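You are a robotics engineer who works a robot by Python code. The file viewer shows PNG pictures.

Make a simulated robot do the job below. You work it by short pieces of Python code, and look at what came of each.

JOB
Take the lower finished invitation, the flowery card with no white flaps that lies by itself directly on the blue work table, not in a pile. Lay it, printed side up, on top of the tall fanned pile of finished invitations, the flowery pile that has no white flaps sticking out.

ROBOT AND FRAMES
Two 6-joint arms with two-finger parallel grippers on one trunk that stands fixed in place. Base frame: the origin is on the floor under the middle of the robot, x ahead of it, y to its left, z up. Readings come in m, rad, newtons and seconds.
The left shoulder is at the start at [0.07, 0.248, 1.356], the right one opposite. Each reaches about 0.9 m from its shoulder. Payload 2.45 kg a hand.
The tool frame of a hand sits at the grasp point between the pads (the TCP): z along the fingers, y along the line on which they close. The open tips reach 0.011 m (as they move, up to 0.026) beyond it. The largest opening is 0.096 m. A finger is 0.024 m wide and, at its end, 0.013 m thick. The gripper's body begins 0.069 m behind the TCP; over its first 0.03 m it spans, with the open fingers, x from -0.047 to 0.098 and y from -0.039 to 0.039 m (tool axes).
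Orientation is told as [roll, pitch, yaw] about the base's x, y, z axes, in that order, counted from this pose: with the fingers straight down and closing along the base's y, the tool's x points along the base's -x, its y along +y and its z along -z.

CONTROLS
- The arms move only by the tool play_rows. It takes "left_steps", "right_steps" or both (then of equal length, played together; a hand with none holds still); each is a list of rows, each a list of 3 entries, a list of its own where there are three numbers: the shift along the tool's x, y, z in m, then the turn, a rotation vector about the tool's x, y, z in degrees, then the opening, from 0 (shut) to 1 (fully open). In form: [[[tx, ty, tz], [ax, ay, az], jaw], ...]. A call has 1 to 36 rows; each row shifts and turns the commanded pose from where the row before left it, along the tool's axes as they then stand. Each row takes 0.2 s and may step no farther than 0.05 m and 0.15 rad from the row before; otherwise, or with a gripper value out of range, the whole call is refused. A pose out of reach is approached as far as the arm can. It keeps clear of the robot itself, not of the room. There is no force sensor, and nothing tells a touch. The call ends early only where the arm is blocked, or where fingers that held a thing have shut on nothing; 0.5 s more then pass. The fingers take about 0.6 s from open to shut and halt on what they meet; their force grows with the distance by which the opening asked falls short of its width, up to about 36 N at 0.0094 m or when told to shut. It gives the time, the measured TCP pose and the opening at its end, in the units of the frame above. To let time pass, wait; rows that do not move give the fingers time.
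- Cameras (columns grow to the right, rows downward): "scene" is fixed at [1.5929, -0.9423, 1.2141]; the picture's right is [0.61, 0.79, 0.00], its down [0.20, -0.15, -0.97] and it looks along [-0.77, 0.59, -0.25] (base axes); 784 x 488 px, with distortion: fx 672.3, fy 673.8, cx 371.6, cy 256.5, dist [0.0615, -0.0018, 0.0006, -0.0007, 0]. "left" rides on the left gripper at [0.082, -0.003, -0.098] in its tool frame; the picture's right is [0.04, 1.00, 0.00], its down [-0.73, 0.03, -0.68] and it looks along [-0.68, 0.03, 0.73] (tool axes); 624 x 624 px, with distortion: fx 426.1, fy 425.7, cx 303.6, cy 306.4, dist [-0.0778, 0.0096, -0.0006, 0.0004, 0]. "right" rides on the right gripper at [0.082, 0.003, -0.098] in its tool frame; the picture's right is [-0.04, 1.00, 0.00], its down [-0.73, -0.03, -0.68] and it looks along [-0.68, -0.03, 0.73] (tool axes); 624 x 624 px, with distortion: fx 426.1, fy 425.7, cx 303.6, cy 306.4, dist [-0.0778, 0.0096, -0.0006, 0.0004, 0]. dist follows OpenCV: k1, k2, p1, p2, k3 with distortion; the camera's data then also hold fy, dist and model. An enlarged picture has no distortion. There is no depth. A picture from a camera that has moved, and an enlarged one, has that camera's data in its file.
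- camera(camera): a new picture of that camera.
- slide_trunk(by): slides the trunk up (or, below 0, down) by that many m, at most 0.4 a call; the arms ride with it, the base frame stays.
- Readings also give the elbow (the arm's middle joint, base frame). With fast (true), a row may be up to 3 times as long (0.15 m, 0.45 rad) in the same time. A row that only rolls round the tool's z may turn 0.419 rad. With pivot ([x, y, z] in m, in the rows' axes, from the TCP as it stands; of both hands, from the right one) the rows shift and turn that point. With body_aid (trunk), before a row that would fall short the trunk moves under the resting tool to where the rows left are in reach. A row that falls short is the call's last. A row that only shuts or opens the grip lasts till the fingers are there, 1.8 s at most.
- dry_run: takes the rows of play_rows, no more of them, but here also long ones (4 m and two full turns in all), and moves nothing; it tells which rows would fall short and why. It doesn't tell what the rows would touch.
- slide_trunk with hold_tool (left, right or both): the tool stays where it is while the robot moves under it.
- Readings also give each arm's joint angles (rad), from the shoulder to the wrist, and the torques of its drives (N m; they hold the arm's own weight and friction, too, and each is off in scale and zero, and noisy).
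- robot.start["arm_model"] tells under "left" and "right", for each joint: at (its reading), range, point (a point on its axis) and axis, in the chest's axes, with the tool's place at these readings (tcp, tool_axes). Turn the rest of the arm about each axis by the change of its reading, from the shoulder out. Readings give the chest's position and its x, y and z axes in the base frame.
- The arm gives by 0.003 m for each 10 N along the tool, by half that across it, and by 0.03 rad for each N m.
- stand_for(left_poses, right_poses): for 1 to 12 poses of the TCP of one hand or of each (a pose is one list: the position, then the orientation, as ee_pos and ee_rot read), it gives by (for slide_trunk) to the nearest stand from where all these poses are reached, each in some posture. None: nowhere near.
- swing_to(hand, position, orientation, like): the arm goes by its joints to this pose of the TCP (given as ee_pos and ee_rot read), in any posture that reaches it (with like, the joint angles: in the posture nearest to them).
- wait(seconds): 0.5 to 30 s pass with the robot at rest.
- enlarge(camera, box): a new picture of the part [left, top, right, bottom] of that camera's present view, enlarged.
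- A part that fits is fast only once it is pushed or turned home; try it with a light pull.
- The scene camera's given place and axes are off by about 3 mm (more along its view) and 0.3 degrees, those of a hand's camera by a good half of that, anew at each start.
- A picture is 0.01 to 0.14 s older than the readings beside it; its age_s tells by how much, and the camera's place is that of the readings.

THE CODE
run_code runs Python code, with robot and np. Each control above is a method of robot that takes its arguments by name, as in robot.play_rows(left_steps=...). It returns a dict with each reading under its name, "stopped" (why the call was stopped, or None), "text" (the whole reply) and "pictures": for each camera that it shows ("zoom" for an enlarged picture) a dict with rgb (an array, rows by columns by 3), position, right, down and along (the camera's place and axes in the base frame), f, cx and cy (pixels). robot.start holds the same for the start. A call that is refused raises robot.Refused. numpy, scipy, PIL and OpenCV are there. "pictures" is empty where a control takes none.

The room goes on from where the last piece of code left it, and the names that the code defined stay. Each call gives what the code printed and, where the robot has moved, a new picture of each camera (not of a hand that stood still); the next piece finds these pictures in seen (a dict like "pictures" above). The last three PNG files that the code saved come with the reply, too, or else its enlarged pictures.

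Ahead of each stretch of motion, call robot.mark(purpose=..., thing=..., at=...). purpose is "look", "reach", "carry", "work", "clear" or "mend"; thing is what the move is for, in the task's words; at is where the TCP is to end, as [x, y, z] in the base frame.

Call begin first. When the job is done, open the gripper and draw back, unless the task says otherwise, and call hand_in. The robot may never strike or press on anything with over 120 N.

Request:
begin()

```text
The code runs in /workdir/runs/start0.
time_s: 0.0
left_ee_pos: [0.6805, 0.2463, 1.1329]
left_ee_rot: [0.001, -0.001, 0.0]
left_gripper_width: 0.096
left_joint angles: [2.079, 0.002, 0.0, 1.185, -0.002, -0.89, 0.0]
left_joint torques: [31.87, -0.52, -0.61, -8.14, 0.12, 0.15, -0.08]
left_elbow: [0.4116, 0.2523, 1.5102]
right_ee_pos: [0.2957, -0.4113, 1.0108]
right_ee_rot: [0.001, 0.001, -0.001]
right_gripper_width: 0.0959
right_joint angles: [2.508, 1.435, 0.0, 2.421, 1.131, 1.079, -2.133]
right_joint torques: [6.85, -10.64, 0.22, 3.34, -0.09, 0.09, 0.0]
right_elbow: [0.1268, -0.6211, 1.378]
trunk travel left (down, up): [-0.84, 0.0]
chest position: [0.0051, -0.0017, 1.3552]
chest axes: [[1.0, 0.0, -0.0035], [0.0, 1.0, 0.0014], [0.0035, -0.0014, 1.0]]
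at 0 s; pictures: scene, right, left
```

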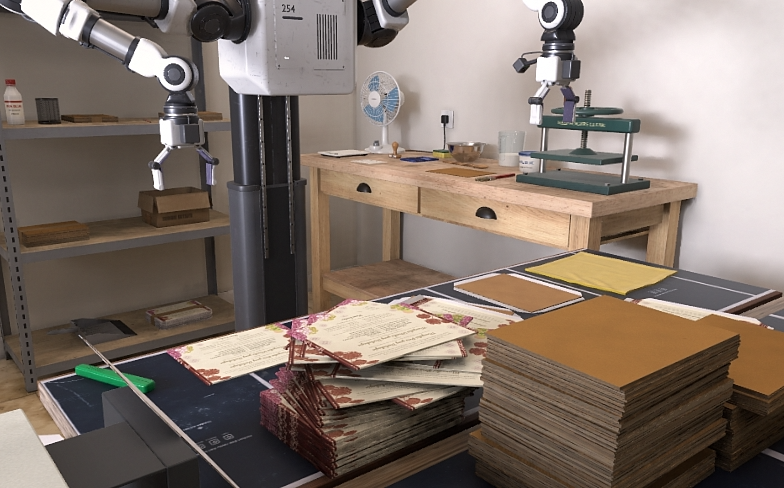

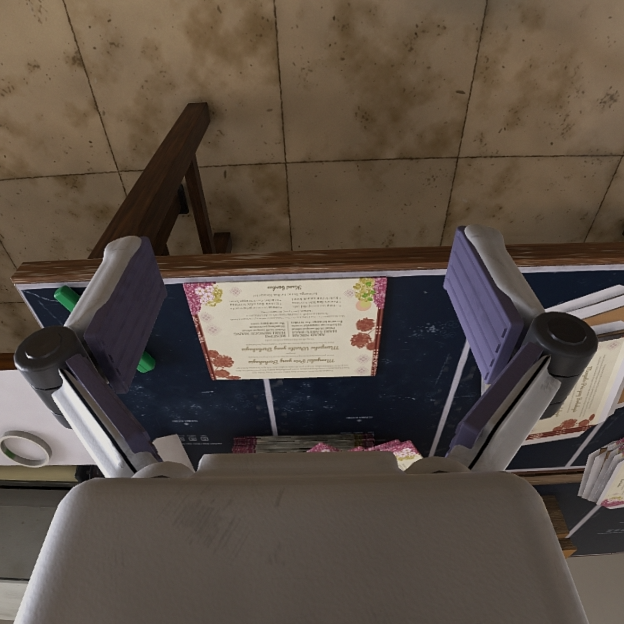

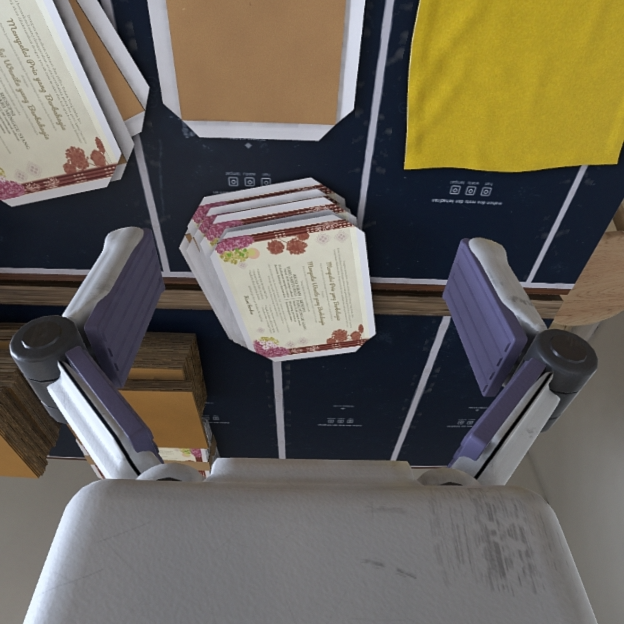

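```python
import json
from PIL import Image
print({k:v for k,v in robot.start.items() if k not in ('pictures','text')})
P0=robot.start['pictures']
for k,p in P0.items():
    print(k,{a:b for a,b in p.items() if a!='rgb'})
z1=robot.enlarge(camera='scene',box=[140,280,360,420])
z2=robot.enlarge(camera='scene',box=[240,280,520,488])
z3=robot.enlarge(camera='right',box=[160,220,440,500])
for z in (z1,z2,z3):
    p=z['pictures']['zoom']; print(p['rgb'].shape,{a:b for a,b in p.items() if a!='rgb'})
```

```text
{'stopped': None, 'time_s': 0.0, 'left_ee_pos': [0.6805, 0.2463, 1.1329], 'left_ee_rot': [0.001, -0.001, 0.0], 'left_gripper_width': 0.096, 'left_joint angles': [2.079, 0.002, 0.0, 1.185, -0.002, -0.89, 0.0], 'left_joint torques': [31.87, -0.52, -0.61, -8.14, 0.12, 0.15, -0.08], 'left_elbow': [0.4116, 0.2523, 1.5102], 'right_ee_pos': [0.2957, -0.4113, 1.0108], 'right_ee_rot': [0.001, 0.001, -0.001], 'right_gripper_width': 0.0959, 'right_joint angles': [2.508, 1.435, 0.0, 2.421, 1.131, 1.079, -2.133], 'right_joint torques': [6.85, -10.64, 0.22, 3.34, -0.09, 0.09, 0.0], 'right_elbow': [0.1268, -0.6211, 1.378], 'trunk travel left (down, up)': [-0.84, 0.0], 'chest position': [0.0051, -0.0017, 1.3552], 'chest axes': [[1.0, 0.0, -0.0035], [0.0, 1.0, 0.0014], [0.0035, -0.0014, 1.0]], 'arm_model': {'left': {'at': [2.07816, 0.00087, 0.0, 1.18473, -0.00157, -0.89029, 0.00087], 'range': [[-1.15192, 2.96706], [-0.40143, 2.56563], [0.0, 0.0], [0.03491, 2.51327], [-2.86234, 2.86234], [-2.00713, 2.00713], [-3.00197, 3.00197]], 'point': [[0.0653, 0.1778, 0.0002], [0.0653, 0.2501, 0.0001], [0.1636, 0.2503, 0.0552], [0.4082, 0.2507, 0.1568], [0.5054, 0.2507, 0.1189], [0.6708, 0.2506, -0.0131], [0.6712, 0.2506, -0.0681]], 'axis': [[0.0, -1.0, 0.0014], [-0.4889, 0.0012, 0.8723], [0.0, 0.0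, 0.0], [-0.0008, 1.0, -0.0019], [-0.7814, 0.0005, 0.624], [-0.0001, -1.0, 0.0007], [-0.0067, 0.0007, 1.0]], 'slides': [False, False, False, False, False, False, False], 'tcp': [0.6722, 0.2505, -0.2197], 'tool_axes': [[-1.0, -0.0007, -0.0067], [-0.0007, 1.0, -0.0007], [0.0067, -0.0007, -1.0]]}, 'right': {'at': [2.50804, 1.43501, 0.0, 2.4213, 1.13167, 1.07844, -2.13244], 'range': [[-1.15192, 2.96706], [-0.40143, 2.56563], [0.0, 0.0], [0.03491, 2.51327], [-2.86234, 2.86234], [-2.00713, 2.00713], [-3.00197, 3.00197]], 'point': [[0.0653, -0.174, 0.0007], [0.0653, -0.2463, 0.0008], [0.0743, -0.358, 0.0133], [0.1203, -0.6186, 0.0242], [0.1879, -0.5648, -0.0343], [0.288, -0.4074, -0.1341], [0.2882, -0.4075, -0.1891]], 'axis': [[0.0, -1.0, 0.0014], [0.808, -0.0008, -0.5892], [0.0, 0.0, 0.0], [0.5837, 0.1365, 0.8004], [0.4731, 0.744, -0.4719], [-0.8454, 0.534, -0.0056], [0.0052, -0.0022, -1.0]], 'slides': [False, False, False, False, False, False, False], 'tcp': [0.289, -0.4078, -0.3407], 'tool_axes': [[-1.0, 0.0017, -0.0052], [0.0017, 1.0, -0.0022], [0.0052, -0.0022, -1.0]]}}}
scene {'position': array([ 1.5929, -0.9423,  1.2141]), 'right': array([0.6096, 0.7927, 0.    ]), 'down': array([ 0.1972, -0.1516, -0.9686]), 'along': array([-0.7678,  0.5904, -0.2487]), 'f': 672.3, 'cx': 371.6, 'cy': 256.5, 'fy': 673.8, 'dist': array([ 0.0615, -0.0018,  0.0006, -0.0007,  0.    ]), 'model': 'radial', 'age_s': 0.035}
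right {'position': array([ 0.2143, -0.4066,  1.1089]), 'right': array([0.0425, 0.9991, 0.0014]), 'down': array([ 0.7335, -0.0321,  0.6789]), 'along': array([ 0.6784, -0.0278, -0.7343]), 'f': 426.1, 'cx': 303.6, 'cy': 306.4, 'fy': 425.7, 'dist': array([-0.0778,  0.0096, -0.0006,  0.0004,  0.    ]), 'model': 'radial', 'age_s': 0.024}
left {'position': array([0.598 , 0.2429, 1.2295]), 'right': array([-0.0393,  0.9993,  0.002 ]), 'down': array([0.7339, 0.0275, 0.6787]), 'along': array([ 0.678 ,  0.0281, -0.7345]), 'f': 426.1, 'cx': 303.6, 'cy': 306.4, 'fy': 425.7, 'dist': array([-0.0778,  0.0096, -0.0006,  0.0004,  0.    ]), 'model': 'radial', 'age_s': 0.042}
(488, 784, 3) {'position': array([ 1.5929, -0.9423,  1.2141]), 'right': array([0.6096, 0.7927, 0.    ]), 'down': array([ 0.1972, -0.1516, -0.9686]), 'along': array([-0.7678,  0.5904, -0.2487]), 'f': 2357.1, 'cx': 815.0, 'cy': -81.4, 'age_s': 0.035}
(488, 784, 3) {'position': array([ 1.5929, -0.9423,  1.2141]), 'right': array([0.6096, 0.7927, 0.    ]), 'down': array([ 0.1972, -0.1516, -0.9686]), 'along': array([-0.7678,  0.5904, -0.2487]), 'f': 1595.1, 'cx': 372.1, 'cy': -55.5, 'age_s': 0.035}
(624, 624, 3) {'position': array([ 0.2143, -0.4066,  1.1089]), 'right': array([0.0425, 0.9991, 0.0014]), 'down': array([ 0.7335, -0.0321,  0.6789]), 'along': array([ 0.6784, -0.0278, -0.7343]), 'f': 925.7, 'cx': 320.3, 'cy': 190.8, 'age_s': 0.024}
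at 0 s; pictures: 002_zoom.png, 003_zoom.png, 004_zoom.png
```

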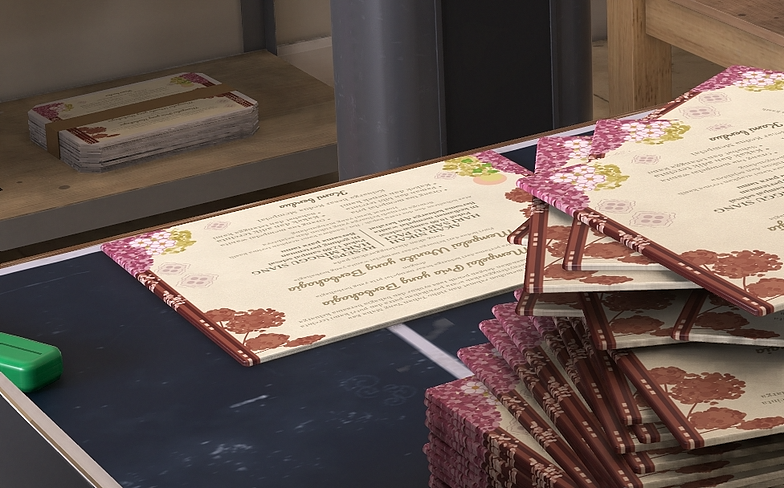

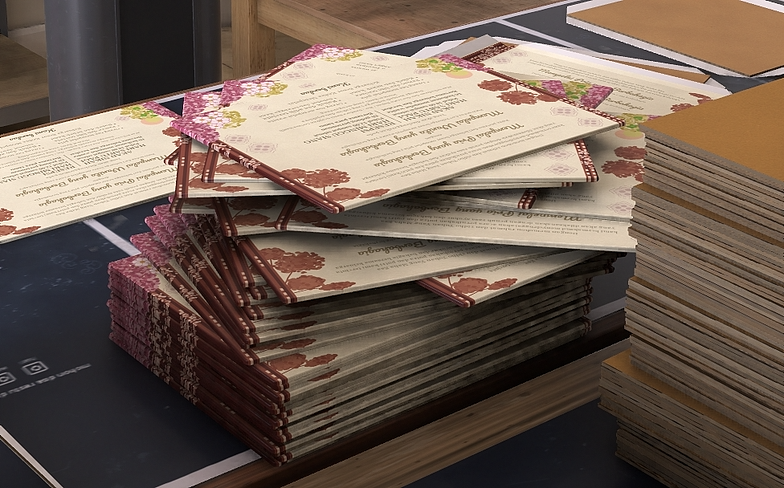

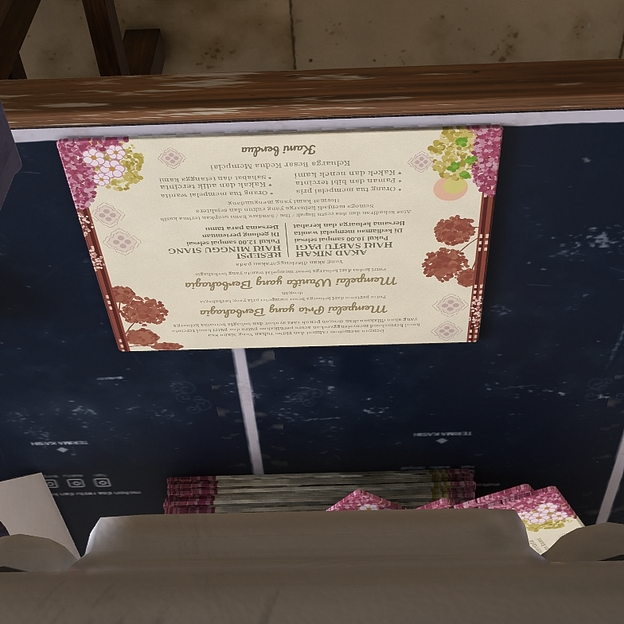

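```python
import cv2
def ray(p,u,v):
    if 'dist' in p and p.get('dist') is not None:
        K=np.array([[p['f'],0,p['cx']],[0,p.get('fy',p['f']),p['cy']],[0,0,1]])
        x,y=cv2.undistortPoints(np.array([[[u,v]]],float),K,np.array(p['dist']))[0,0]
    else:
        x=(u-p['cx'])/p['f']; y=(v-p['cy'])/p['f']
    d=x*np.array(p['right'])+y*np.array(p['down'])+np.array(p['along'])
    return np.array(p['position']),d/np.linalg.norm(d)
def tri(*rs):
    A=np.zeros((3,3));b=np.zeros(3)
    for o,d in rs:
        M=np.eye(3)-np.outer(d,d);A+=M;b+=M@o
    X=np.linalg.solve(A,b)
    return X,[float(np.linalg.norm(np.cross(X-o,d))) for o,d in rs]
def onz(p,u,v,z):
    o,d=ray(p,u,v); return o+d*(z-o[2])/d[2]
def proj(p,X):
    q=np.array(X)-np.array(p['position'])
    c=np.array([q@p['right'],q@p['down'],q@p['along']])
    if p.get('dist') is not None:
        K=np.array([[p['f'],0,p['cx']],[0,p.get('fy',p['f']),p['cy']],[0,0,1]])
        return cv2.projectPoints(c[None],np.zeros(3),np.zeros(3),K,np.array(p['dist']))[0][0,0]
    return np.array([p['cx']+p['f']*c[0]/c[2],p['cy']+p['f']*c[1]/c[2]])
np.set_printoptions(precision=4,suppress=True)
Z1,Z2,Z3=[z['pictures']['zoom'] for z in (z1,z2,z3)]
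for a,b in [((101,246),(57,139)),((247,361),(120,351)),((490,149),(503,127))]:
    print(tri(ray(Z1,*a),ray(Z3,*b)))
z4=robot.enlarge(camera='scene',box=[20,320,220,450])
z5=robot.enlarge(camera='right',box=[160,235,265,340])
z6=robot.enlarge(camera='scene',box=[150,320,280,400])
```

```text
(array([ 0.4965, -0.5494,  0.7593]), [0.002545659448331261, 0.0025456594483311604])
(array([ 0.6652, -0.5491,  0.759 ]), [0.0010888352785652815, 0.001088835278565191])
(array([ 0.4974, -0.3296,  0.7621]), [0.0008051934642269984, 0.000805193464226984])
at 0 s; pictures: 005_zoom.png, 006_zoom.png, 007_zoom.png
```

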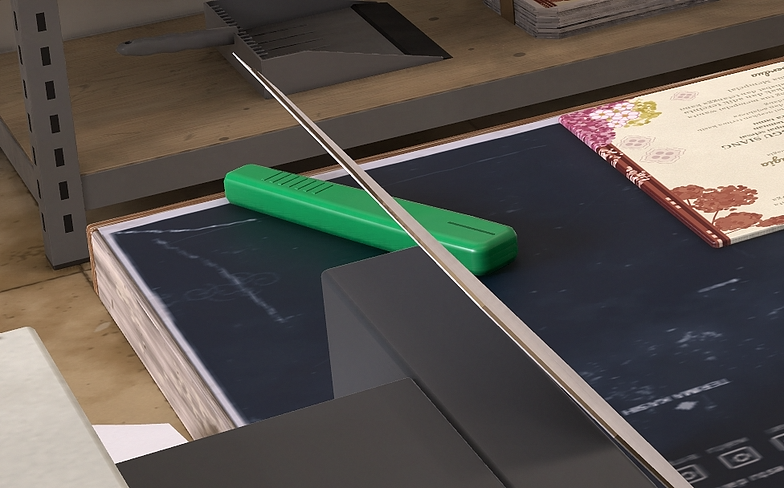

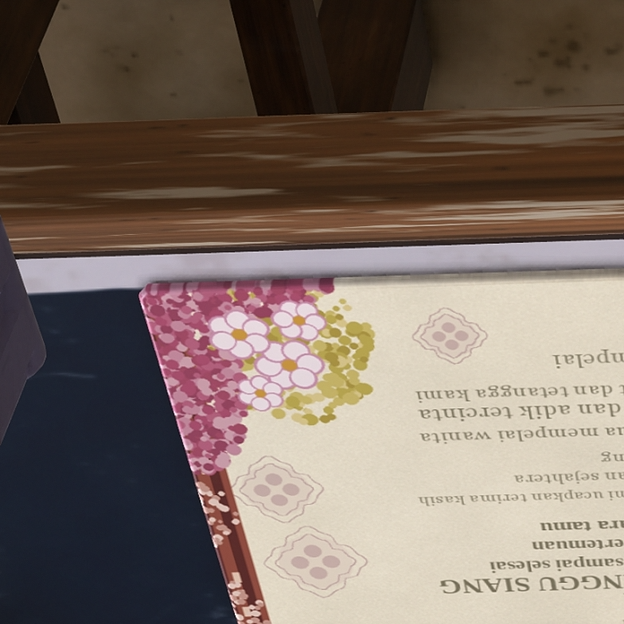

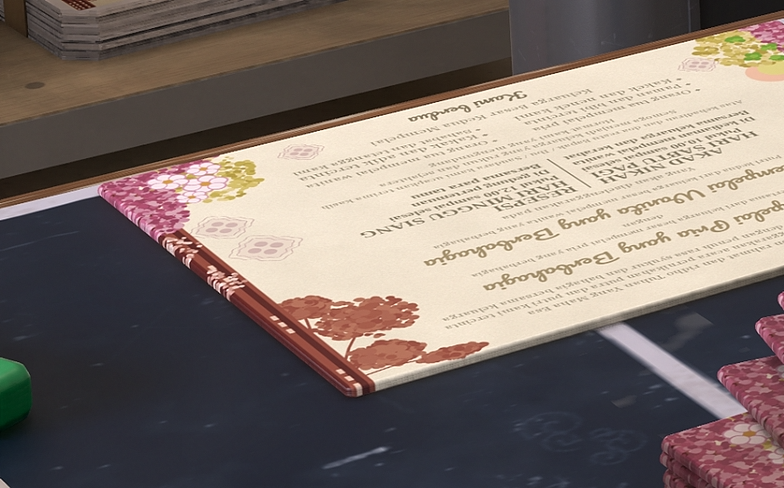

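```python
z7=robot.enlarge(camera='scene',box=[25,365,105,415])
z8=robot.enlarge(camera='right',box=[0,240,104,344])
z9=robot.enlarge(camera='right',box=[340,225,444,329])
Z4,Z5,Z6,Z7,Z8,Z9=[z['pictures']['zoom'] for z in (z4,z5,z6,z7,z8,z9)]
```

```text
at 0 s; pictures: 008_zoom.png, 009_zoom.png, 010_zoom.png
```

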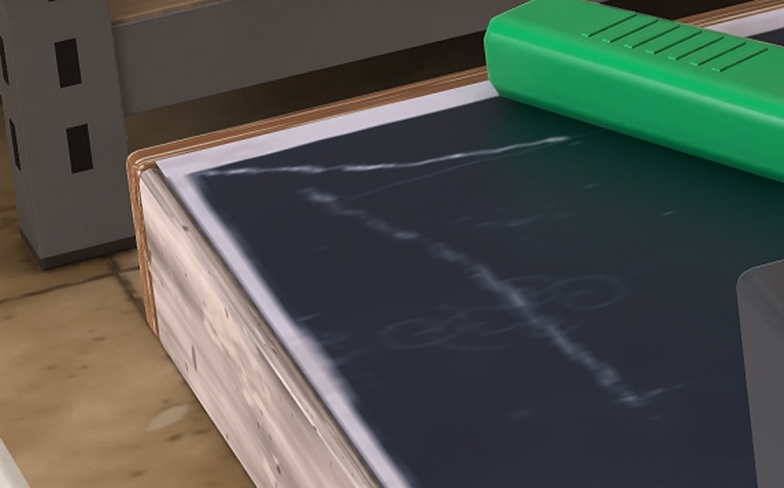

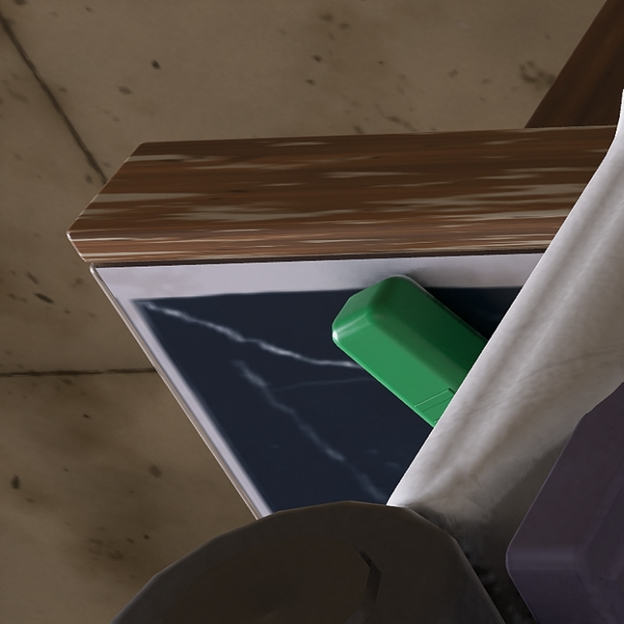

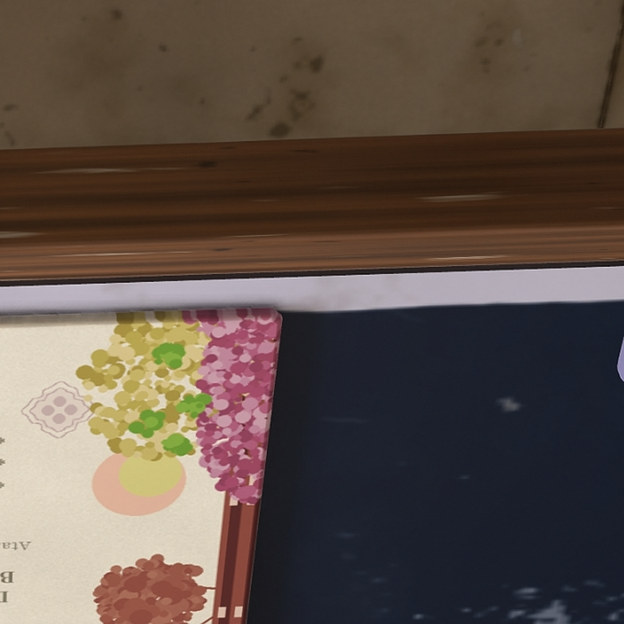

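```python
za=robot.enlarge(camera='scene',box=[280,285,410,385])
zb=robot.enlarge(camera='scene',box=[370,285,500,385])
zc=robot.enlarge(camera='right',box=[300,390,430,520])
Za,Zb,Zc=[z['pictures']['zoom'] for z in (za,zb,zc)]
```

```text
at 0 s; pictures: 011_zoom.png, 012_zoom.png, 013_zoom.png
```

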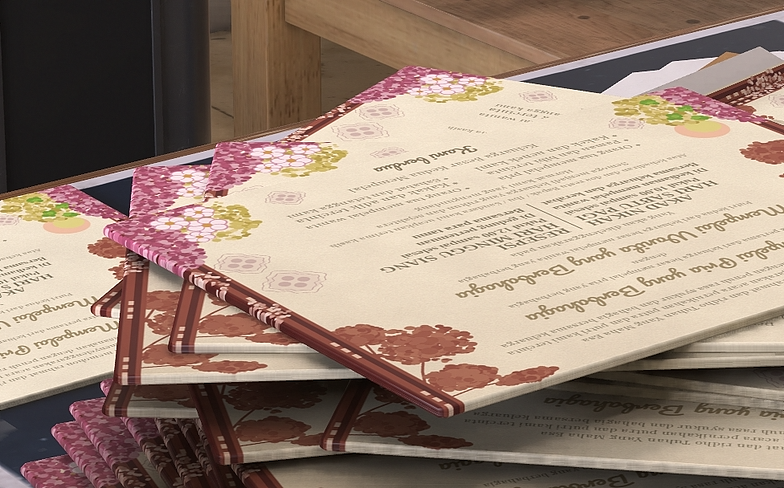

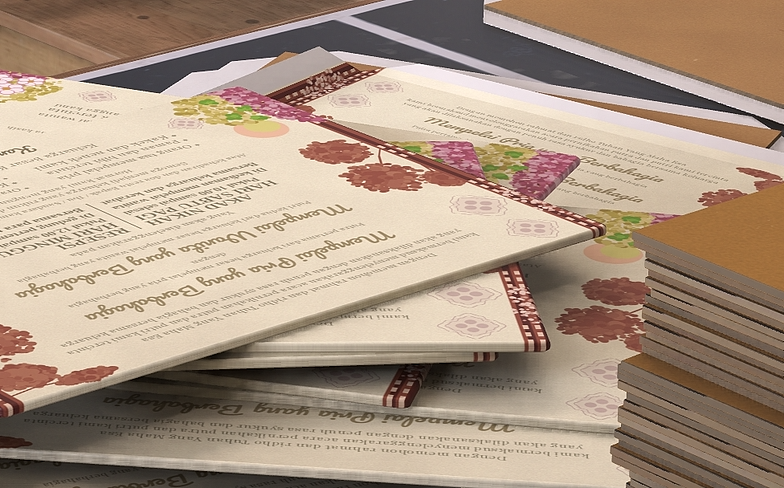

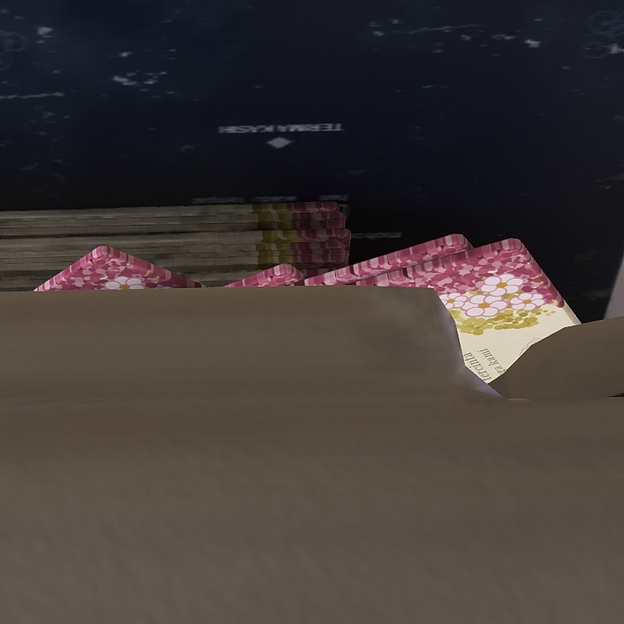

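```python
print('table corner blue',tri(ray(Z7,156,161),ray(Z8,95,268)))
print('table corner wood',tri(ray(Z7,130,153),ray(Z8,68,234)))
print('white inner',tri(ray(Z7,184,174),ray(Z8,128,299)))
print('card corner',tri(ray(Z6,97,184),ray(Z5,139,292)))
print('diamond',tri(ray(Z6,301,152),ray(Z5,450,335)))
print('diamond',tri(ray(Z6,225,226),ray(Z5,278,489)))
print('diamond',tri(ray(Z6,262,246),ray(Z5,316,562)))
print('diamond',tri(ray(Z6,697,65),ray(Z9,57,409)))
for z in (0.757,0.76):
    print(z,[onz(Z3,*c,z) for c in [(57,139),(503,127),(478,343),(120,351)]])
    print(' edge blue',onz(Z5,300,249,z),onz(Z9,300,276,z),'wood',onz(Z5,300,212,z-.002),onz(Z9,300,235,z-.002))
print('wood bottom', tri(ray(Z7,150,330),ray(Z8,140,143)))
for z in (0.85,0.86,0.87,0.88,0.89,0.9):
    A=onz(Za,103,226,z);B=onz(Za,455,405,z);C=onz(Zb,608,224,z);D=onz(Zb,230,86,z)
    print(z,A,B,C,D,[round(float(np.linalg.norm(a-b)),4) for a,b in ((A,B),(B,C),(C,D),(D,A))])
print('bottom',onz(Z2,110,337,.757),onz(Z2,280,466,.757),onz(Z2,592,336,.757))
print(onz(Zc,345,204,.757),onz(Z3,166,477,.757))
print(tri(ray(Za,412,66),ray(Zc,520,247)),tri(ray(Za,217,143),ray(Zc,287,270)),tri(ray(Za,135,167),ray(Zc,103,252)))
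```

```text
table corner blue (array([ 0.4933, -0.7466,  0.7556]), [0.004974190577595614, 0.004974190577595613])
table corner wood (array([ 0.4855, -0.7487,  0.7546]), [0.005238923845130155, 0.005238923845130189])
white inner (array([ 0.5014, -0.7441,  0.7556]), [0.004981735461529704, 0.0049817354615298])
card corner (array([ 0.4971, -0.5498,  0.7606]), [0.002755980530961876, 0.002755980530961978])
diamond (array([ 0.5096, -0.4938,  0.761 ]), [0.0016659689888050948, 0.0016659689888051344])
diamond (array([ 0.548 , -0.5334,  0.7605]), [0.0017049497020504606, 0.0017049497020505328])
diamond (array([ 0.5681, -0.5304,  0.7606]), [0.0023433737530824863, 0.0023433737530825626])
diamond (array([ 0.518 , -0.3688,  0.7616]), [0.0004604399602628127, 0.00046043996026289897])
0.757 [array([ 0.4991, -0.5479,  0.757 ]), array([ 0.501 , -0.3293,  0.757 ]), array([ 0.6701, -0.3291,  0.757 ]), array([ 0.6683, -0.5489,  0.757 ])]
 edge blue [ 0.4921 -0.5172  0.757 ] [ 0.4925 -0.3268  0.757 ] wood [ 0.4853 -0.5162  0.755 ] [ 0.485  -0.3273  0.755 ]
0.76 [array([ 0.4966, -0.5467,  0.76  ]), array([ 0.4986, -0.3299,  0.76  ]), array([ 0.6662, -0.3297,  0.76  ]), array([ 0.6644, -0.5477,  0.76  ])]
 edge blue [ 0.4898 -0.5162  0.76  ] [ 0.4901 -0.3275  0.76  ] wood [ 0.483  -0.5153  0.758 ] [ 0.4827 -0.3279  0.758 ]
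wood bottom (array([ 0.4861, -0.7496,  0.7239]), [0.004715609819869814, 0.004715609819869649])
0.85 [ 0.7507 -0.4584  0.85  ] [ 0.9264 -0.4526  0.85  ] [ 0.9282 -0.2249  0.85  ] [ 0.7523 -0.2302  0.85  ] [0.1759, 0.2278, 0.1759, 0.2282]
0.86 [ 0.7738 -0.4717  0.86  ] [ 0.9447 -0.4661  0.86  ] [ 0.9465 -0.2446  0.86  ] [ 0.7754 -0.2498  0.86  ] [0.171, 0.2215, 0.1711, 0.2219]
0.87 [ 0.7969 -0.485   0.87  ] [ 0.963  -0.4795  0.87  ] [ 0.9647 -0.2643  0.87  ] [ 0.7985 -0.2693  0.87  ] [0.1662, 0.2153, 0.1663, 0.2157]
0.88 [ 0.8201 -0.4983  0.88  ] [ 0.9813 -0.493   0.88  ] [ 0.983 -0.284  0.88 ] [ 0.8216 -0.2889  0.88  ] [0.1614, 0.209, 0.1614, 0.2094]
0.89 [ 0.8432 -0.5116  0.89  ] [ 0.9996 -0.5064  0.89  ] [ 1.0012 -0.3037  0.89  ] [ 0.8447 -0.3085  0.89  ] [0.1565, 0.2027, 0.1566, 0.2031]
0.9 [ 0.8663 -0.5249  0.9   ] [ 1.0179 -0.5199  0.9   ] [ 1.0195 -0.3234  0.9   ] [ 0.8678 -0.328   0.9   ] [0.1517, 0.1965, 0.1518, 0.1969]
bottom [ 0.8238 -0.5454  0.757 ] [ 0.9958 -0.542   0.757 ] [ 0.9959 -0.3198  0.757 ]
[ 0.8167 -0.322   0.757 ] [ 0.8167 -0.5436  0.757 ]
(array([ 0.6841, -0.2952,  0.8504]), [0.0029325752674912117, 0.0029325752674910143]) (array([ 0.684 , -0.3653,  0.8457]), [0.010095500054067064, 0.01009550005406693]) (array([ 0.6889, -0.4073,  0.8423]), [0.0027247406044693012, 0.002724740604469243])
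at 0 s; pictures: none, as the robot has not moved
```

```python
from scipy.optimize import least_squares
W,H=0.22,0.17
def corners(x,y,z,th):
    c,s=np.cos(th),np.sin(th)
    L=np.array([[-H/2,-W/2],[H/2,-W/2],[H/2,W/2],[-H/2,W/2]])
    return np.array([[x+c*a-s*b,y+s*a+c*b,z] for a,b in L])
def fit(obs,x0):
    f=lambda q:np.concatenate([proj(p,corners(*q)[i])-np.array(uv) for i,p,uv in obs])
    r=least_squares(f,x0);return r.x,np.abs(r.fun).max()
cards={}
cards[1]=fit([(0,Za,(101,226)),(1,Za,(455,406)),(2,Zb,(610,224)),(3,Zb,(230,86))],[.86,-.36,.86,0])
cards[2]=fit([(0,Za,(216,142)),(1,Za,(167,344)),(2,Zb,(553,342))],[.82,-.38,.86,-.5])
cards[3]=fit([(0,Za,(134,166)),(1,Za,(112,376)),(2,Zb,(498,352))],[.82,-.38,.86,-.5])
cards[4]=fit([(0,Za,(410,64)),(1,Za,(88,305))],[.82,-.38,.85,-1])
cards[6]=fit([(1,Za,(216,456)),(2,Zb,(625,424))],[.82,-.38,.85,-.5])
for k,(q,e) in cards.items(): print(k,q,np.degrees(q[3]),e,'\n',corners(*q)[:,:2].round(3).tolist())
zd=robot.enlarge(camera='scene',box=[120,80,250,200])
ze=robot.enlarge(camera='scene',box=[490,20,620,135])
zf=robot.enlarge(camera='scene',box=[255,315,385,415])
Zd,Ze,Zf=[z['pictures']['zoom'] for z in (zd,ze,zf)]
```

```text
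1 [ 0.8784 -0.3723  0.8691  0.0134] 0.7691333510995226 6.281407585597208 
 [[0.795, -0.483], [0.965, -0.481], [0.962, -0.261], [0.792, -0.263]]
2 [ 0.8839 -0.3787  0.8699 -0.6404] -36.69491292737167 5.016740488050061 
 [[0.75, -0.416], [0.886, -0.518], [1.018, -0.341], [0.881, -0.24]]
3 [ 0.8756 -0.3968  0.8659 -0.5746] -32.92286181872283 4.050493415760343 
 [[0.744, -0.443], [0.887, -0.535], [1.007, -0.351], [0.864, -0.258]]
4 [ 1.0902 -0.4993  0.9595 -1.018 ] -58.32897985556233 7.958078640513122e-13 
 [[0.952, -0.485], [1.041, -0.629], [1.228, -0.514], [1.139, -0.369]]
6 [ 0.9185 -0.393   0.8588 -0.5669] -32.478151608838445 5.115907697472721e-13 
 [[0.788, -0.44], [0.931, -0.531], [1.049, -0.346], [0.906, -0.255]]
at 0 s; pictures: 014_zoom.png, 015_zoom.png, 016_zoom.png
```

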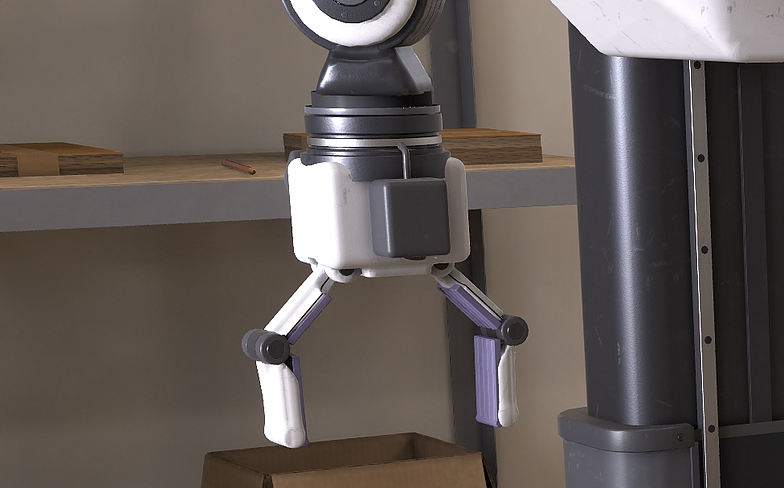

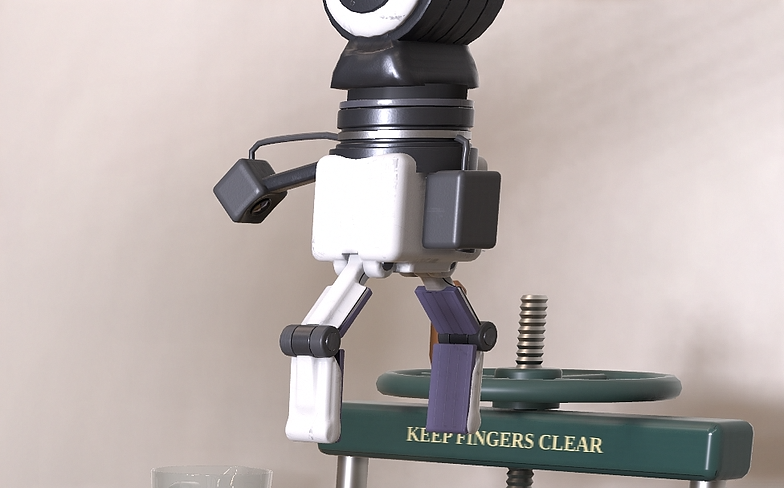

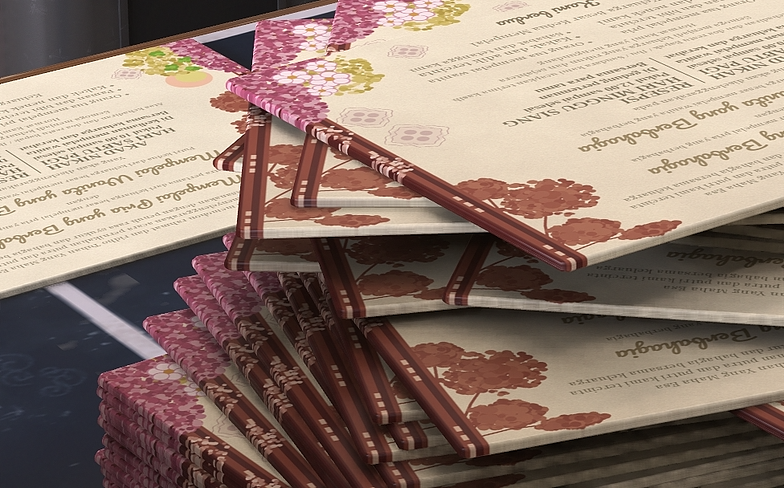

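```python
from scipy.spatial.transform import Rotation as Rot, Slerp
R0=np.diag([-1.,1,-1])
def rpy2R(r): return Rot.from_euler('xyz',r).as_matrix()@R0
def R2rpy(R): return Rot.from_matrix(R@R0.T).as_euler('xyz')
def Rh(yaw=0,down=0,side=1):
    # fingers level, pointing along yaw, dipped by down; side=+1: camera on the left
    y,d=np.radians(yaw),np.radians(down)
    z=np.array([np.cos(y)*np.cos(d),np.sin(y)*np.cos(d),-np.sin(d)])
    x=side*np.array([-np.sin(y),np.cos(y),0])
    return np.column_stack([x,np.cross(z,x),z])
AM=robot.start['arm_model']['right']
def fk(q,chest):
    T=np.eye(4);pts=[]
    for i in range(7):
        a=np.array(AM['axis'][i]);p=np.array(AM['point'][i])
        pts.append((T@np.r_[p,1])[:3]+chest)
        if np.linalg.norm(a)<.5: continue
        Rr=Rot.from_rotvec(a/np.linalg.norm(a)*(q[i]-AM['at'][i])).as_matrix()
        M=np.eye(4);M[:3,:3]=Rr;M[:3,3]=p-Rr@p;T=T@M
    return (T@np.r_[AM['tcp'],1])[:3]+chest,T[:3,:3]@np.array(AM['tool_axes']).T,pts
idx=[0,1,3,4,5,6]
def ik(p,R,q0,chest):
    lo=np.array([AM['range'][i][0] for i in idx]);hi=np.array([AM['range'][i][1] for i in idx])
    def full(v):
        q=np.zeros(7);q[idx]=v;return q
    def f(v):
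        a,B,_=fk(full(v),chest);return np.r_[a-p,0.2*Rot.from_matrix(B@R.T).as_rotvec()]
    r=least_squares(f,np.clip(np.array(q0)[idx],lo+1e-4,hi-1e-4),bounds=(lo,hi));return full(r.x),np.linalg.norm(r.fun)
ch0=np.array(robot.start['chest position'])
for dz in (-0.15,-0.2,-0.25):
  for side in (1,-1):
    ch=ch0+[0,0,dz];q=np.array(robot.start['right_joint angles'])
    way=[([.56,-.44,.77],R0),([.515,-.44,.77],R0),([.47,-.44,.82],R0),([.40,-.44,.76],Rh(0,0,side)),([.46,-.44,.76],Rh(0,0,side)),([.48,-.44,.92],Rh(0,0,side)),([.79,-.40,.87],Rh(0,0,side)),([.79,-.46,.87],Rh(30,0,side))]
    print(dz,side)
    prev=None
    for p,R in way:
        p=np.array(p);worst=0
        if prev is None: q,worst=ik(p,R,q,ch)
        else:
            S=Slerp([0,1],Rot.from_matrix([prev[1],R]))
            for t in np.linspace(0,1,9)[1:]:
                q,e=ik(prev[0]+(p-prev[0])*t,S(t).as_matrix(),q,ch);worst=max(worst,e)
        prev=(p,R);print('   ',p,q.round(2),round(worst,4),fk(q,ch)[2][3].round(2))
```

```text
-0.15 1
    [ 0.56 -0.44  0.77] [ 1.81  0.4   0.    1.46  2.61  0.31 -3.  ] 0.0203 [ 0.41 -0.39  1.26]
    [ 0.515 -0.44   0.77 ] [ 1.85  0.48  0.    1.58  2.53  0.26 -3.  ] 0.0187 [ 0.4  -0.42  1.27]
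    [ 0.47 -0.44  0.82] [ 2.04  0.61  0.    1.8   2.13  0.31 -2.7 ] 0.0049 [ 0.36 -0.46  1.32]
    [ 0.4  -0.44  0.76] [ 1.17  0.63  0.    1.75  2.43 -2.01 -1.71] 0.0227 [ 0.34 -0.47  1.06]
    [ 0.46 -0.44  0.76] [ 1.18  0.52  0.    1.63  2.61 -2.01 -1.6 ] 0.0202 [ 0.36 -0.43  1.05]
    [ 0.48 -0.44  0.92] [ 1.73  0.89  0.    2.1   2.25 -1.74 -1.98] 0.0 [ 0.31 -0.54  1.21]
    [ 0.79 -0.4   0.87] [ 1.46  0.27  0.    1.01  2.85 -1.14 -1.41] 0.0 [ 0.43 -0.35  1.14]
    [ 0.79 -0.46  0.87] [ 1.11  0.45  0.    0.18  2.11 -1.11 -0.65] 0.0152 [ 0.36 -0.41  1.03]
-0.15 -1
    [ 0.56 -0.44  0.77] [ 1.81  0.4   0.    1.46  2.61  0.31 -3.  ] 0.0203 [ 0.41 -0.39  1.26]
    [ 0.515 -0.44   0.77 ] [ 1.85  0.48  0.    1.58  2.53  0.26 -3.  ] 0.0187 [ 0.4  -0.42  1.27]
    [ 0.47 -0.44  0.82] [ 2.04  0.61  0.    1.8   2.13  0.31 -2.7 ] 0.0049 [ 0.36 -0.46  1.32]
    [ 0.4  -0.44  0.76] [ 1.17  0.63  0.    1.75 -0.72  2.01 -1.71] 0.0227 [ 0.34 -0.47  1.06]
    [ 0.46 -0.44  0.76] [ 1.18  0.52  0.    1.63 -0.53  2.01 -1.6 ] 0.0202 [ 0.36 -0.43  1.05]
    [ 0.48 -0.44  0.92] [ 1.73  0.89  0.    2.1  -0.9   1.74 -1.98] 0.0 [ 0.31 -0.54  1.21]
    [ 0.79 -0.4   0.87] [ 1.46  0.27  0.    1.01 -0.3   1.14 -1.41] 0.0 [ 0.43 -0.35  1.14]
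    [ 0.79 -0.46  0.87] [ 1.11  0.45  0.    0.18 -1.03  1.11 -0.65] 0.0152 [ 0.36 -0.41  1.03]
-0.2 1
    [ 0.56 -0.44  0.77] [ 1.94  0.43  0.    1.53  2.57  0.38 -3.  ] 0.0163 [ 0.4  -0.41  1.25]
    [ 0.515 -0.44   0.77 ] [ 1.98  0.52  0.    1.65  2.49  0.35 -3.  ] 0.0146 [ 0.38 -0.43  1.26]
    [ 0.47 -0.44  0.82] [ 2.19  0.65  0.    1.87  2.1   0.42 -2.7 ] 0.0 [ 0.33 -0.48  1.3 ]
    [ 0.4  -0.44  0.76] [ 2.49  2.47  0.    1.89 -2.07  0.44  1.1 ] 0.0 [-0.08 -0.48  0.9 ]
    [ 0.46 -0.44  0.76] [ 2.67  2.53  0.    1.81 -2.09  0.3   1.1 ] 0.0 [-0.04 -0.46  0.87]
    [ 0.48 -0.44  0.92] [ 2.58  2.02  0.    2.22 -0.97  0.62  0.36] 0.0 [ 0.01 -0.59  1.  ]
    [ 0.79 -0.4   0.87] [ 2.97  2.43  0.    1.89 -0.35  0.15 -0.52] 0.225 [ 0.05 -0.49  0.87]
    [ 0.79 -0.46  0.87] [ 2.97  2.16  0.    1.77  2.39  0.12 -3.  ] 0.225 [ 0.07 -0.56  0.95]
-0.2 -1
    [ 0.56 -0.44  0.77] [ 1.94  0.43  0.    1.53  2.57  0.38 -3.  ] 0.0163 [ 0.4  -0.41  1.25]
    [ 0.515 -0.44   0.77 ] [ 1.98  0.52  0.    1.65  2.49  0.35 -3.  ] 0.0146 [ 0.38 -0.43  1.26]
    [ 0.47 -0.44  0.82] [ 2.19  0.65  0.    1.87  2.1   0.42 -2.7 ] 0.0 [ 0.33 -0.48  1.3 ]
    [ 0.4  -0.44  0.76] [ 1.3   0.74  0.    1.91 -0.86  2.01 -1.84] 0.0155 [ 0.33 -0.5   1.05]
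    [ 0.46 -0.44  0.76] [ 1.32  0.61  0.    1.81 -0.66  2.   -1.72] 0.0138 [ 0.36 -0.46  1.05]
    [ 0.48 -0.44  0.92] [ 1.98  1.12  0.    2.22 -0.98  1.49 -2.15] 0.0 [ 0.23 -0.59  1.19]
    [ 0.79 -0.4   0.87] [ 1.61  0.29  0.    1.18 -0.32  1.16 -1.45] 0.0 [ 0.43 -0.36  1.14]
    [ 0.79 -0.46  0.87] [ 1.24  0.48  0.    0.32 -1.1   1.18 -0.66] 0.0 [ 0.38 -0.42  1.02]
-0.25 1
    [ 0.56 -0.44  0.77] [ 2.06  0.46  0.    1.59  2.55  0.46 -3.  ] 0.0134 [ 0.38 -0.42  1.24]
    [ 0.515 -0.44   0.77 ] [ 2.12  0.55  0.    1.7   2.45  0.44 -2.98] 0.0116 [ 0.36 -0.45  1.25]
    [ 0.47 -0.44  0.82] [ 2.33  0.69  0.    1.91  2.11  0.54 -2.72] 0.0 [ 0.3  -0.49  1.29]
    [ 0.4  -0.44  0.76] [ 2.41  2.32  0.    2.05 -1.69  0.51  0.82] 0.03 [-0.08 -0.52  0.89]
    [ 0.46 -0.44  0.76] [ 2.62  2.4   0.    1.97 -1.58  0.34  0.68] 0.0 [-0.04 -0.5   0.85]
    [ 0.48 -0.44  0.92] [ 2.39  1.57  0.    2.32 -0.94  1.02  0.64] 0.005 [ 0.09 -0.62  1.09]
    [ 0.79 -0.4   0.87] [ 1.74  0.32  0.    1.31 -0.34  1.14  1.66] 0.0 [ 0.43 -0.36  1.14]
    [ 0.79 -0.46  0.87] [ 1.5   0.52  0.    0.68 -1.18  1.2   2.34] 0.0 [ 0.39 -0.43  1.05]
-0.25 -1
    [ 0.56 -0.44  0.77] [ 2.06  0.46  0.    1.59  2.55  0.46 -3.  ] 0.0134 [ 0.38 -0.42  1.24]
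    [ 0.515 -0.44   0.77 ] [ 2.12  0.55  0.    1.7   2.45  0.44 -2.98] 0.0116 [ 0.36 -0.45  1.25]
    [ 0.47 -0.44  0.82] [ 2.33  0.69  0.    1.91  2.11  0.54 -2.72] 0.0 [ 0.3  -0.49  1.29]
    [ 0.4  -0.44  0.76] [ 1.42  0.84  0.    2.05 -0.96  2.01 -1.96] 0.0029 [ 0.31 -0.53  1.04]
    [ 0.46 -0.44  0.76] [ 1.49  0.74  0.    1.97 -0.8   1.94 -1.85] 0.0018 [ 0.35 -0.5   1.05]
    [ 0.48 -0.44  0.92] [ 2.39  1.57  0.    2.32 -0.94  1.02 -2.51] 0.0051 [ 0.09 -0.62  1.09]
    [ 0.79 -0.4   0.87] [ 1.74  0.32  0.    1.31 -0.34  1.14 -1.48] 0.0 [ 0.43 -0.36  1.14]
    [ 0.79 -0.46  0.87] [ 1.5   0.52  0.    0.68 -1.18  1.2  -0.8 ] 0.0 [ 0.39 -0.43  1.05]
at 0 s; pictures: none, as the robot has not moved
```

```python
for uv in [(80,335),(110,365),(140,395),(170,424),(200,452),(236,487)]:
    print(uv,tri(ray(P0['scene'],*uv),ray(Z3,41,473)))
print(onz(Z3,41,473,.757),onz(Z3,75,555,.757))
robot.enlarge(camera='scene',box=[0,310,286,488])
zg=robot.enlarge(camera='right',box=[0,340,230,570]);Zg=zg['pictures']['zoom']
zh=robot.enlarge(camera='right',box=[130,400,234,504]);Zh=zh['pictures']['zoom']
```

```text
(80, 335) (array([ 0.6403, -0.6466,  0.8551]), [0.073543164845058, 0.07354316484505811])
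(110, 365) (array([ 0.6855, -0.643 ,  0.8254]), [0.05343551944679046, 0.053435519446790605])
(140, 395) (array([ 0.7327, -0.6406,  0.7969]), [0.03407323917606657, 0.034073239176066424])
(170, 424) (array([ 0.7794, -0.6387,  0.7707]), [0.015526910263966633, 0.015526910263966713])
(200, 452) (array([ 0.8251, -0.6371,  0.7469]), [0.002195318788058327, 0.002195318788058432])
(236, 487) (array([ 0.8808, -0.637 ,  0.7197]), [0.022197392651081168, 0.022197392651081234])
[ 0.8072 -0.6327  0.757 ] [ 0.9336 -0.6363  0.757 ]
at 0 s; pictures: 017_zoom.png, 018_zoom.png, 019_zoom.png
```

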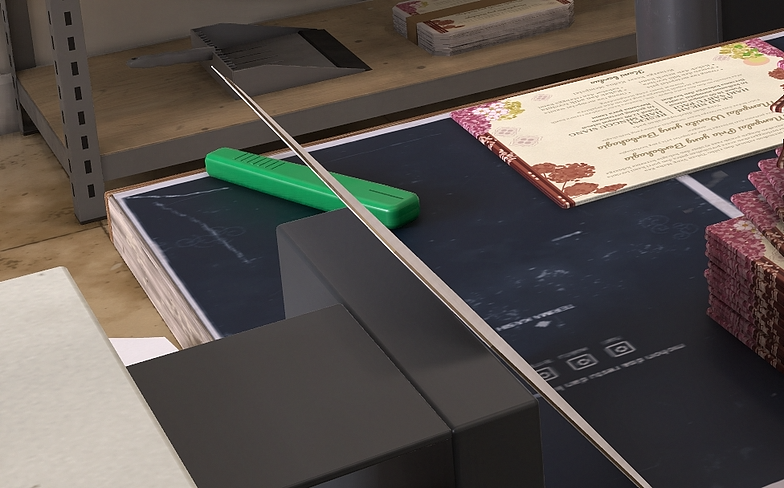

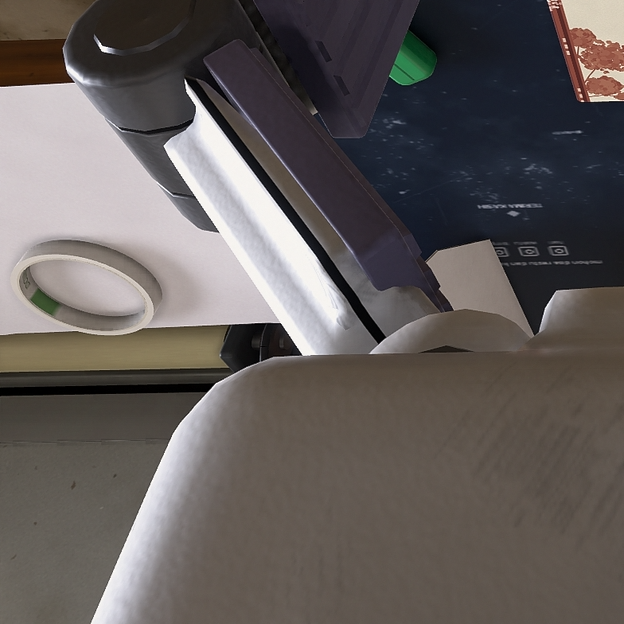

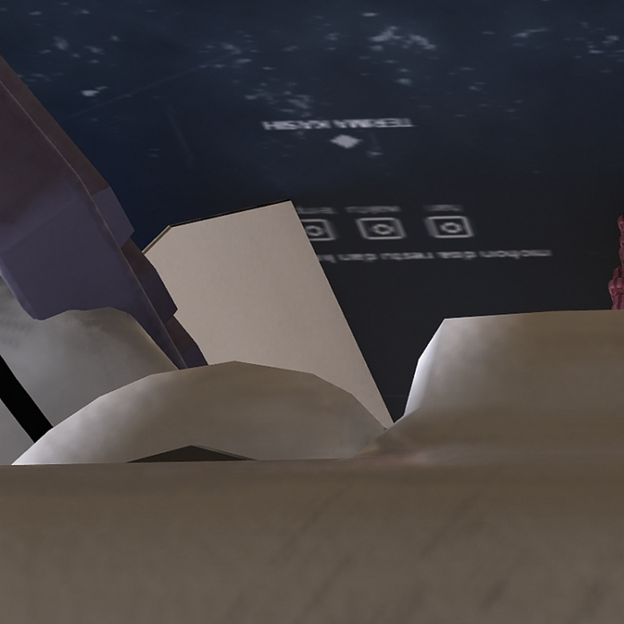

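```python
def rows_for(p0,Ra,j0,way,step=0.035,ang=0.12,ease=False):
    # way: list of (pos,R,jaw[,n rows]); returns rows in the tool's axes
    rows=[];p=np.array(p0,float);R=Ra;j=j0
    for w in way:
        p1,R1,j1=np.array(w[0],float),w[1],w[2]
        a=Rot.from_matrix(R.T@R1).magnitude()
        n=w[3] if len(w)>3 else max(1,int(np.ceil(max(np.linalg.norm(p1-p)/step,a/ang))))
        S=Slerp([0,1],Rot.from_matrix([R,R1]));ps,js=p.copy(),j
        for k in range(1,n+1):
            t=k/n;pn=ps+(p1-ps)*t;Rn=S(t).as_matrix()
            rows.append([(R.T@(pn-p)).tolist(),np.degrees(Rot.from_matrix(R.T@Rn).as_rotvec()).tolist(),float(js+(j1-js)*t)])
            p,R=pn,Rn
        j=j1
    return rows
def show(r):
    for k in ('stopped','time_s','right_ee_pos','right_ee_rot','right_gripper_width','right_joint angles','right_joint torques','right_elbow','left_ee_pos','chest position'):
        if k in r: print(k,r[k])
def simway(q,ch,prev,way):
    for p,R in way:
        p=np.array(p);worst=0;S=Slerp([0,1],Rot.from_matrix([prev[1],R]));mx=0
        for t in np.linspace(0,1,16)[1:]:
            qn,e=ik(prev[0]+(p-prev[0])*t,S(t).as_matrix(),q,ch);worst=max(worst,e);mx=max(mx,np.abs(qn-q).max());q=qn
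        prev=(p,R);print('   ',p,q.round(2),'err',round(worst,4),'maxstep',round(mx,2),fk(q,ch)[2][3].round(2))
    return q
ps=np.array(robot.start['right_ee_pos']);Rs=rpy2R(robot.start['right_ee_rot'])
Rd=Rh(0,30,-1);Rl=Rh(0,0,-1)
q=simway(np.array(robot.start['right_joint angles']),ch0,(ps,Rs),[([.4665,-.439,1.03],Rd)])
simway(q,ch0+[0,0,-.27],(np.array([.4665,-.439,.76]),Rd),[([.5115,-.439,.724],Rd),([.4665,-.439,.724],Rd),([.45,-.52,.758],Rl),([.46,-.52,.80],Rl),([.53,-.50,.89],Rl),([.775,-.49,.89],Rl),([.775,-.49,.865],Rl),([.68,-.49,.865],Rl)])
rows1=rows_for(ps,Rs,1,[([.4665,-.439,1.03],Rd,1)])
print(len(rows1));print(robot.dry_run(right_steps=rows1)['text'])
```

```text
[ 0.4665 -0.439   1.03  ] [ 2.04  1.12  0.    2.22 -0.61  1.02 -2.26] err 0.0 maxstep 0.18 [ 0.23 -0.59  1.4 ]
    [ 0.5115 -0.439   0.724 ] [ 1.85  0.82  0.    2.04 -0.59  1.13 -1.95] err 0.0 maxstep 0.03 [ 0.33 -0.52  1.13]
    [ 0.4665 -0.439   0.724 ] [ 1.85  0.95  0.    2.14 -0.66  1.17 -2.07] err 0.0 maxstep 0.01 [ 0.29 -0.55  1.12]
    [ 0.45  -0.52   0.758] [ 1.62  1.05  0.    1.87 -1.06  1.67 -1.83] err 0.0 maxstep 0.04 [ 0.26 -0.57  1.07]
    [ 0.46 -0.52  0.8 ] [ 1.89  1.28  0.    1.97 -1.18  1.38 -1.96] err 0.0 maxstep 0.03 [ 0.18 -0.61  1.09]
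    [ 0.53 -0.5   0.89] [ 2.38  1.45  0.    2.07 -1.02  0.93 -2.21] err 0.0 maxstep 0.04 [ 0.12 -0.62  1.1 ]
    [ 0.775 -0.49   0.89 ] [ 1.84  0.51  0.    1.29 -0.57  1.06 -1.41] err 0.0 maxstep 0.2 [ 0.39 -0.43  1.14]
    [ 0.775 -0.49   0.865] [ 1.77  0.5   0.    1.24 -0.56  1.09 -1.39] err 0.0 maxstep 0.0 [ 0.4  -0.43  1.12]
    [ 0.68  -0.49   0.865] [ 1.91  0.67  0.    1.63 -0.66  1.27 -1.6 ] err 0.0 maxstep 0.03 [ 0.36 -0.48  1.16]
16
every row is in reach
at 0 s; pictures: scene
```

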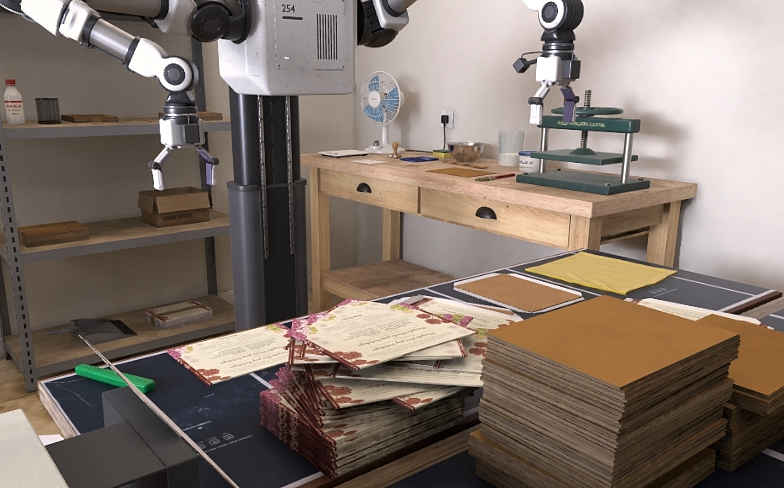

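```python
simway(q,ch0+[0,0,-.23],(np.array([.4665,-.439,.76]),Rd),[([.5115,-.439,.724],Rd),([.4665,-.439,.724],Rd),([.45,-.52,.758],Rl),([.46,-.52,.80],Rl),([.50,-.50,.89],Rl),([.775,-.49,.89],Rl),([.80,-.49,.865],Rl),([.68,-.49,.865],Rl)])
robot.mark(purpose='reach',thing='the lower finished invitation',at=[0.4665,-0.439,0.765])
cmd=[np.array([.4665,-.439,.995]),Rd,1.0]
r=robot.play_rows(right_steps=rows_for(ps,Rs,1,[tuple(cmd)],ang=0.135));show(r)
```

```text
[ 0.5115 -0.439   0.724 ] [ 1.7   0.72  0.    1.95 -0.59  1.21 -1.83] err 0.0 maxstep 0.23 [ 0.36 -0.49  1.13]
    [ 0.4665 -0.439   0.724 ] [ 1.69  0.81  0.    2.04 -0.65  1.28 -1.92] err 0.0 maxstep 0.01 [ 0.33 -0.52  1.13]
    [ 0.45  -0.52   0.758] [ 1.44  0.89  0.    1.76 -0.92  1.82 -1.72] err 0.0 maxstep 0.04 [ 0.3  -0.54  1.06]
    [ 0.46 -0.52  0.8 ] [ 1.63  1.04  0.    1.86 -1.04  1.65 -1.82] err 0.0 maxstep 0.01 [ 0.26 -0.57  1.11]
    [ 0.5  -0.5   0.89] [ 2.16  1.36  0.    2.06 -1.1   1.15 -2.1 ] err 0.0 maxstep 0.04 [ 0.15 -0.62  1.14]
    [ 0.775 -0.49   0.89 ] [ 1.72  0.49  0.    1.21 -0.55  1.1  -1.38] err 0.0 maxstep 0.15 [ 0.4  -0.42  1.15]
    [ 0.8   -0.49   0.865] [ 1.6   0.44  0.    1.01 -0.52  1.04 -1.3 ] err 0.0 maxstep 0.01 [ 0.41 -0.41  1.11]
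    [ 0.68  -0.49   0.865] [ 1.78  0.62  0.    1.54 -0.62  1.33 -1.55] err 0.0 maxstep 0.05 [ 0.38 -0.47  1.16]
stopped None
time_s 4.0
right_ee_pos [0.4654, -0.438, 0.9965]
right_ee_rot [-1.045, 0.005, 1.566]
right_gripper_width 0.0959
right_joint angles [1.878, 0.979, 0.0, 2.169, -0.653, 1.166, -2.11]
right_joint torques [12.81, -3.96, 0.12, 2.76, -0.53, 1.05, -0.01]
right_elbow [0.2806, -0.5597, 1.3891]
left_ee_pos [0.6805, 0.2463, 1.1329]
chest position [0.007, -0.0025, 1.3549]
at 4 s; pictures: scene, right
```

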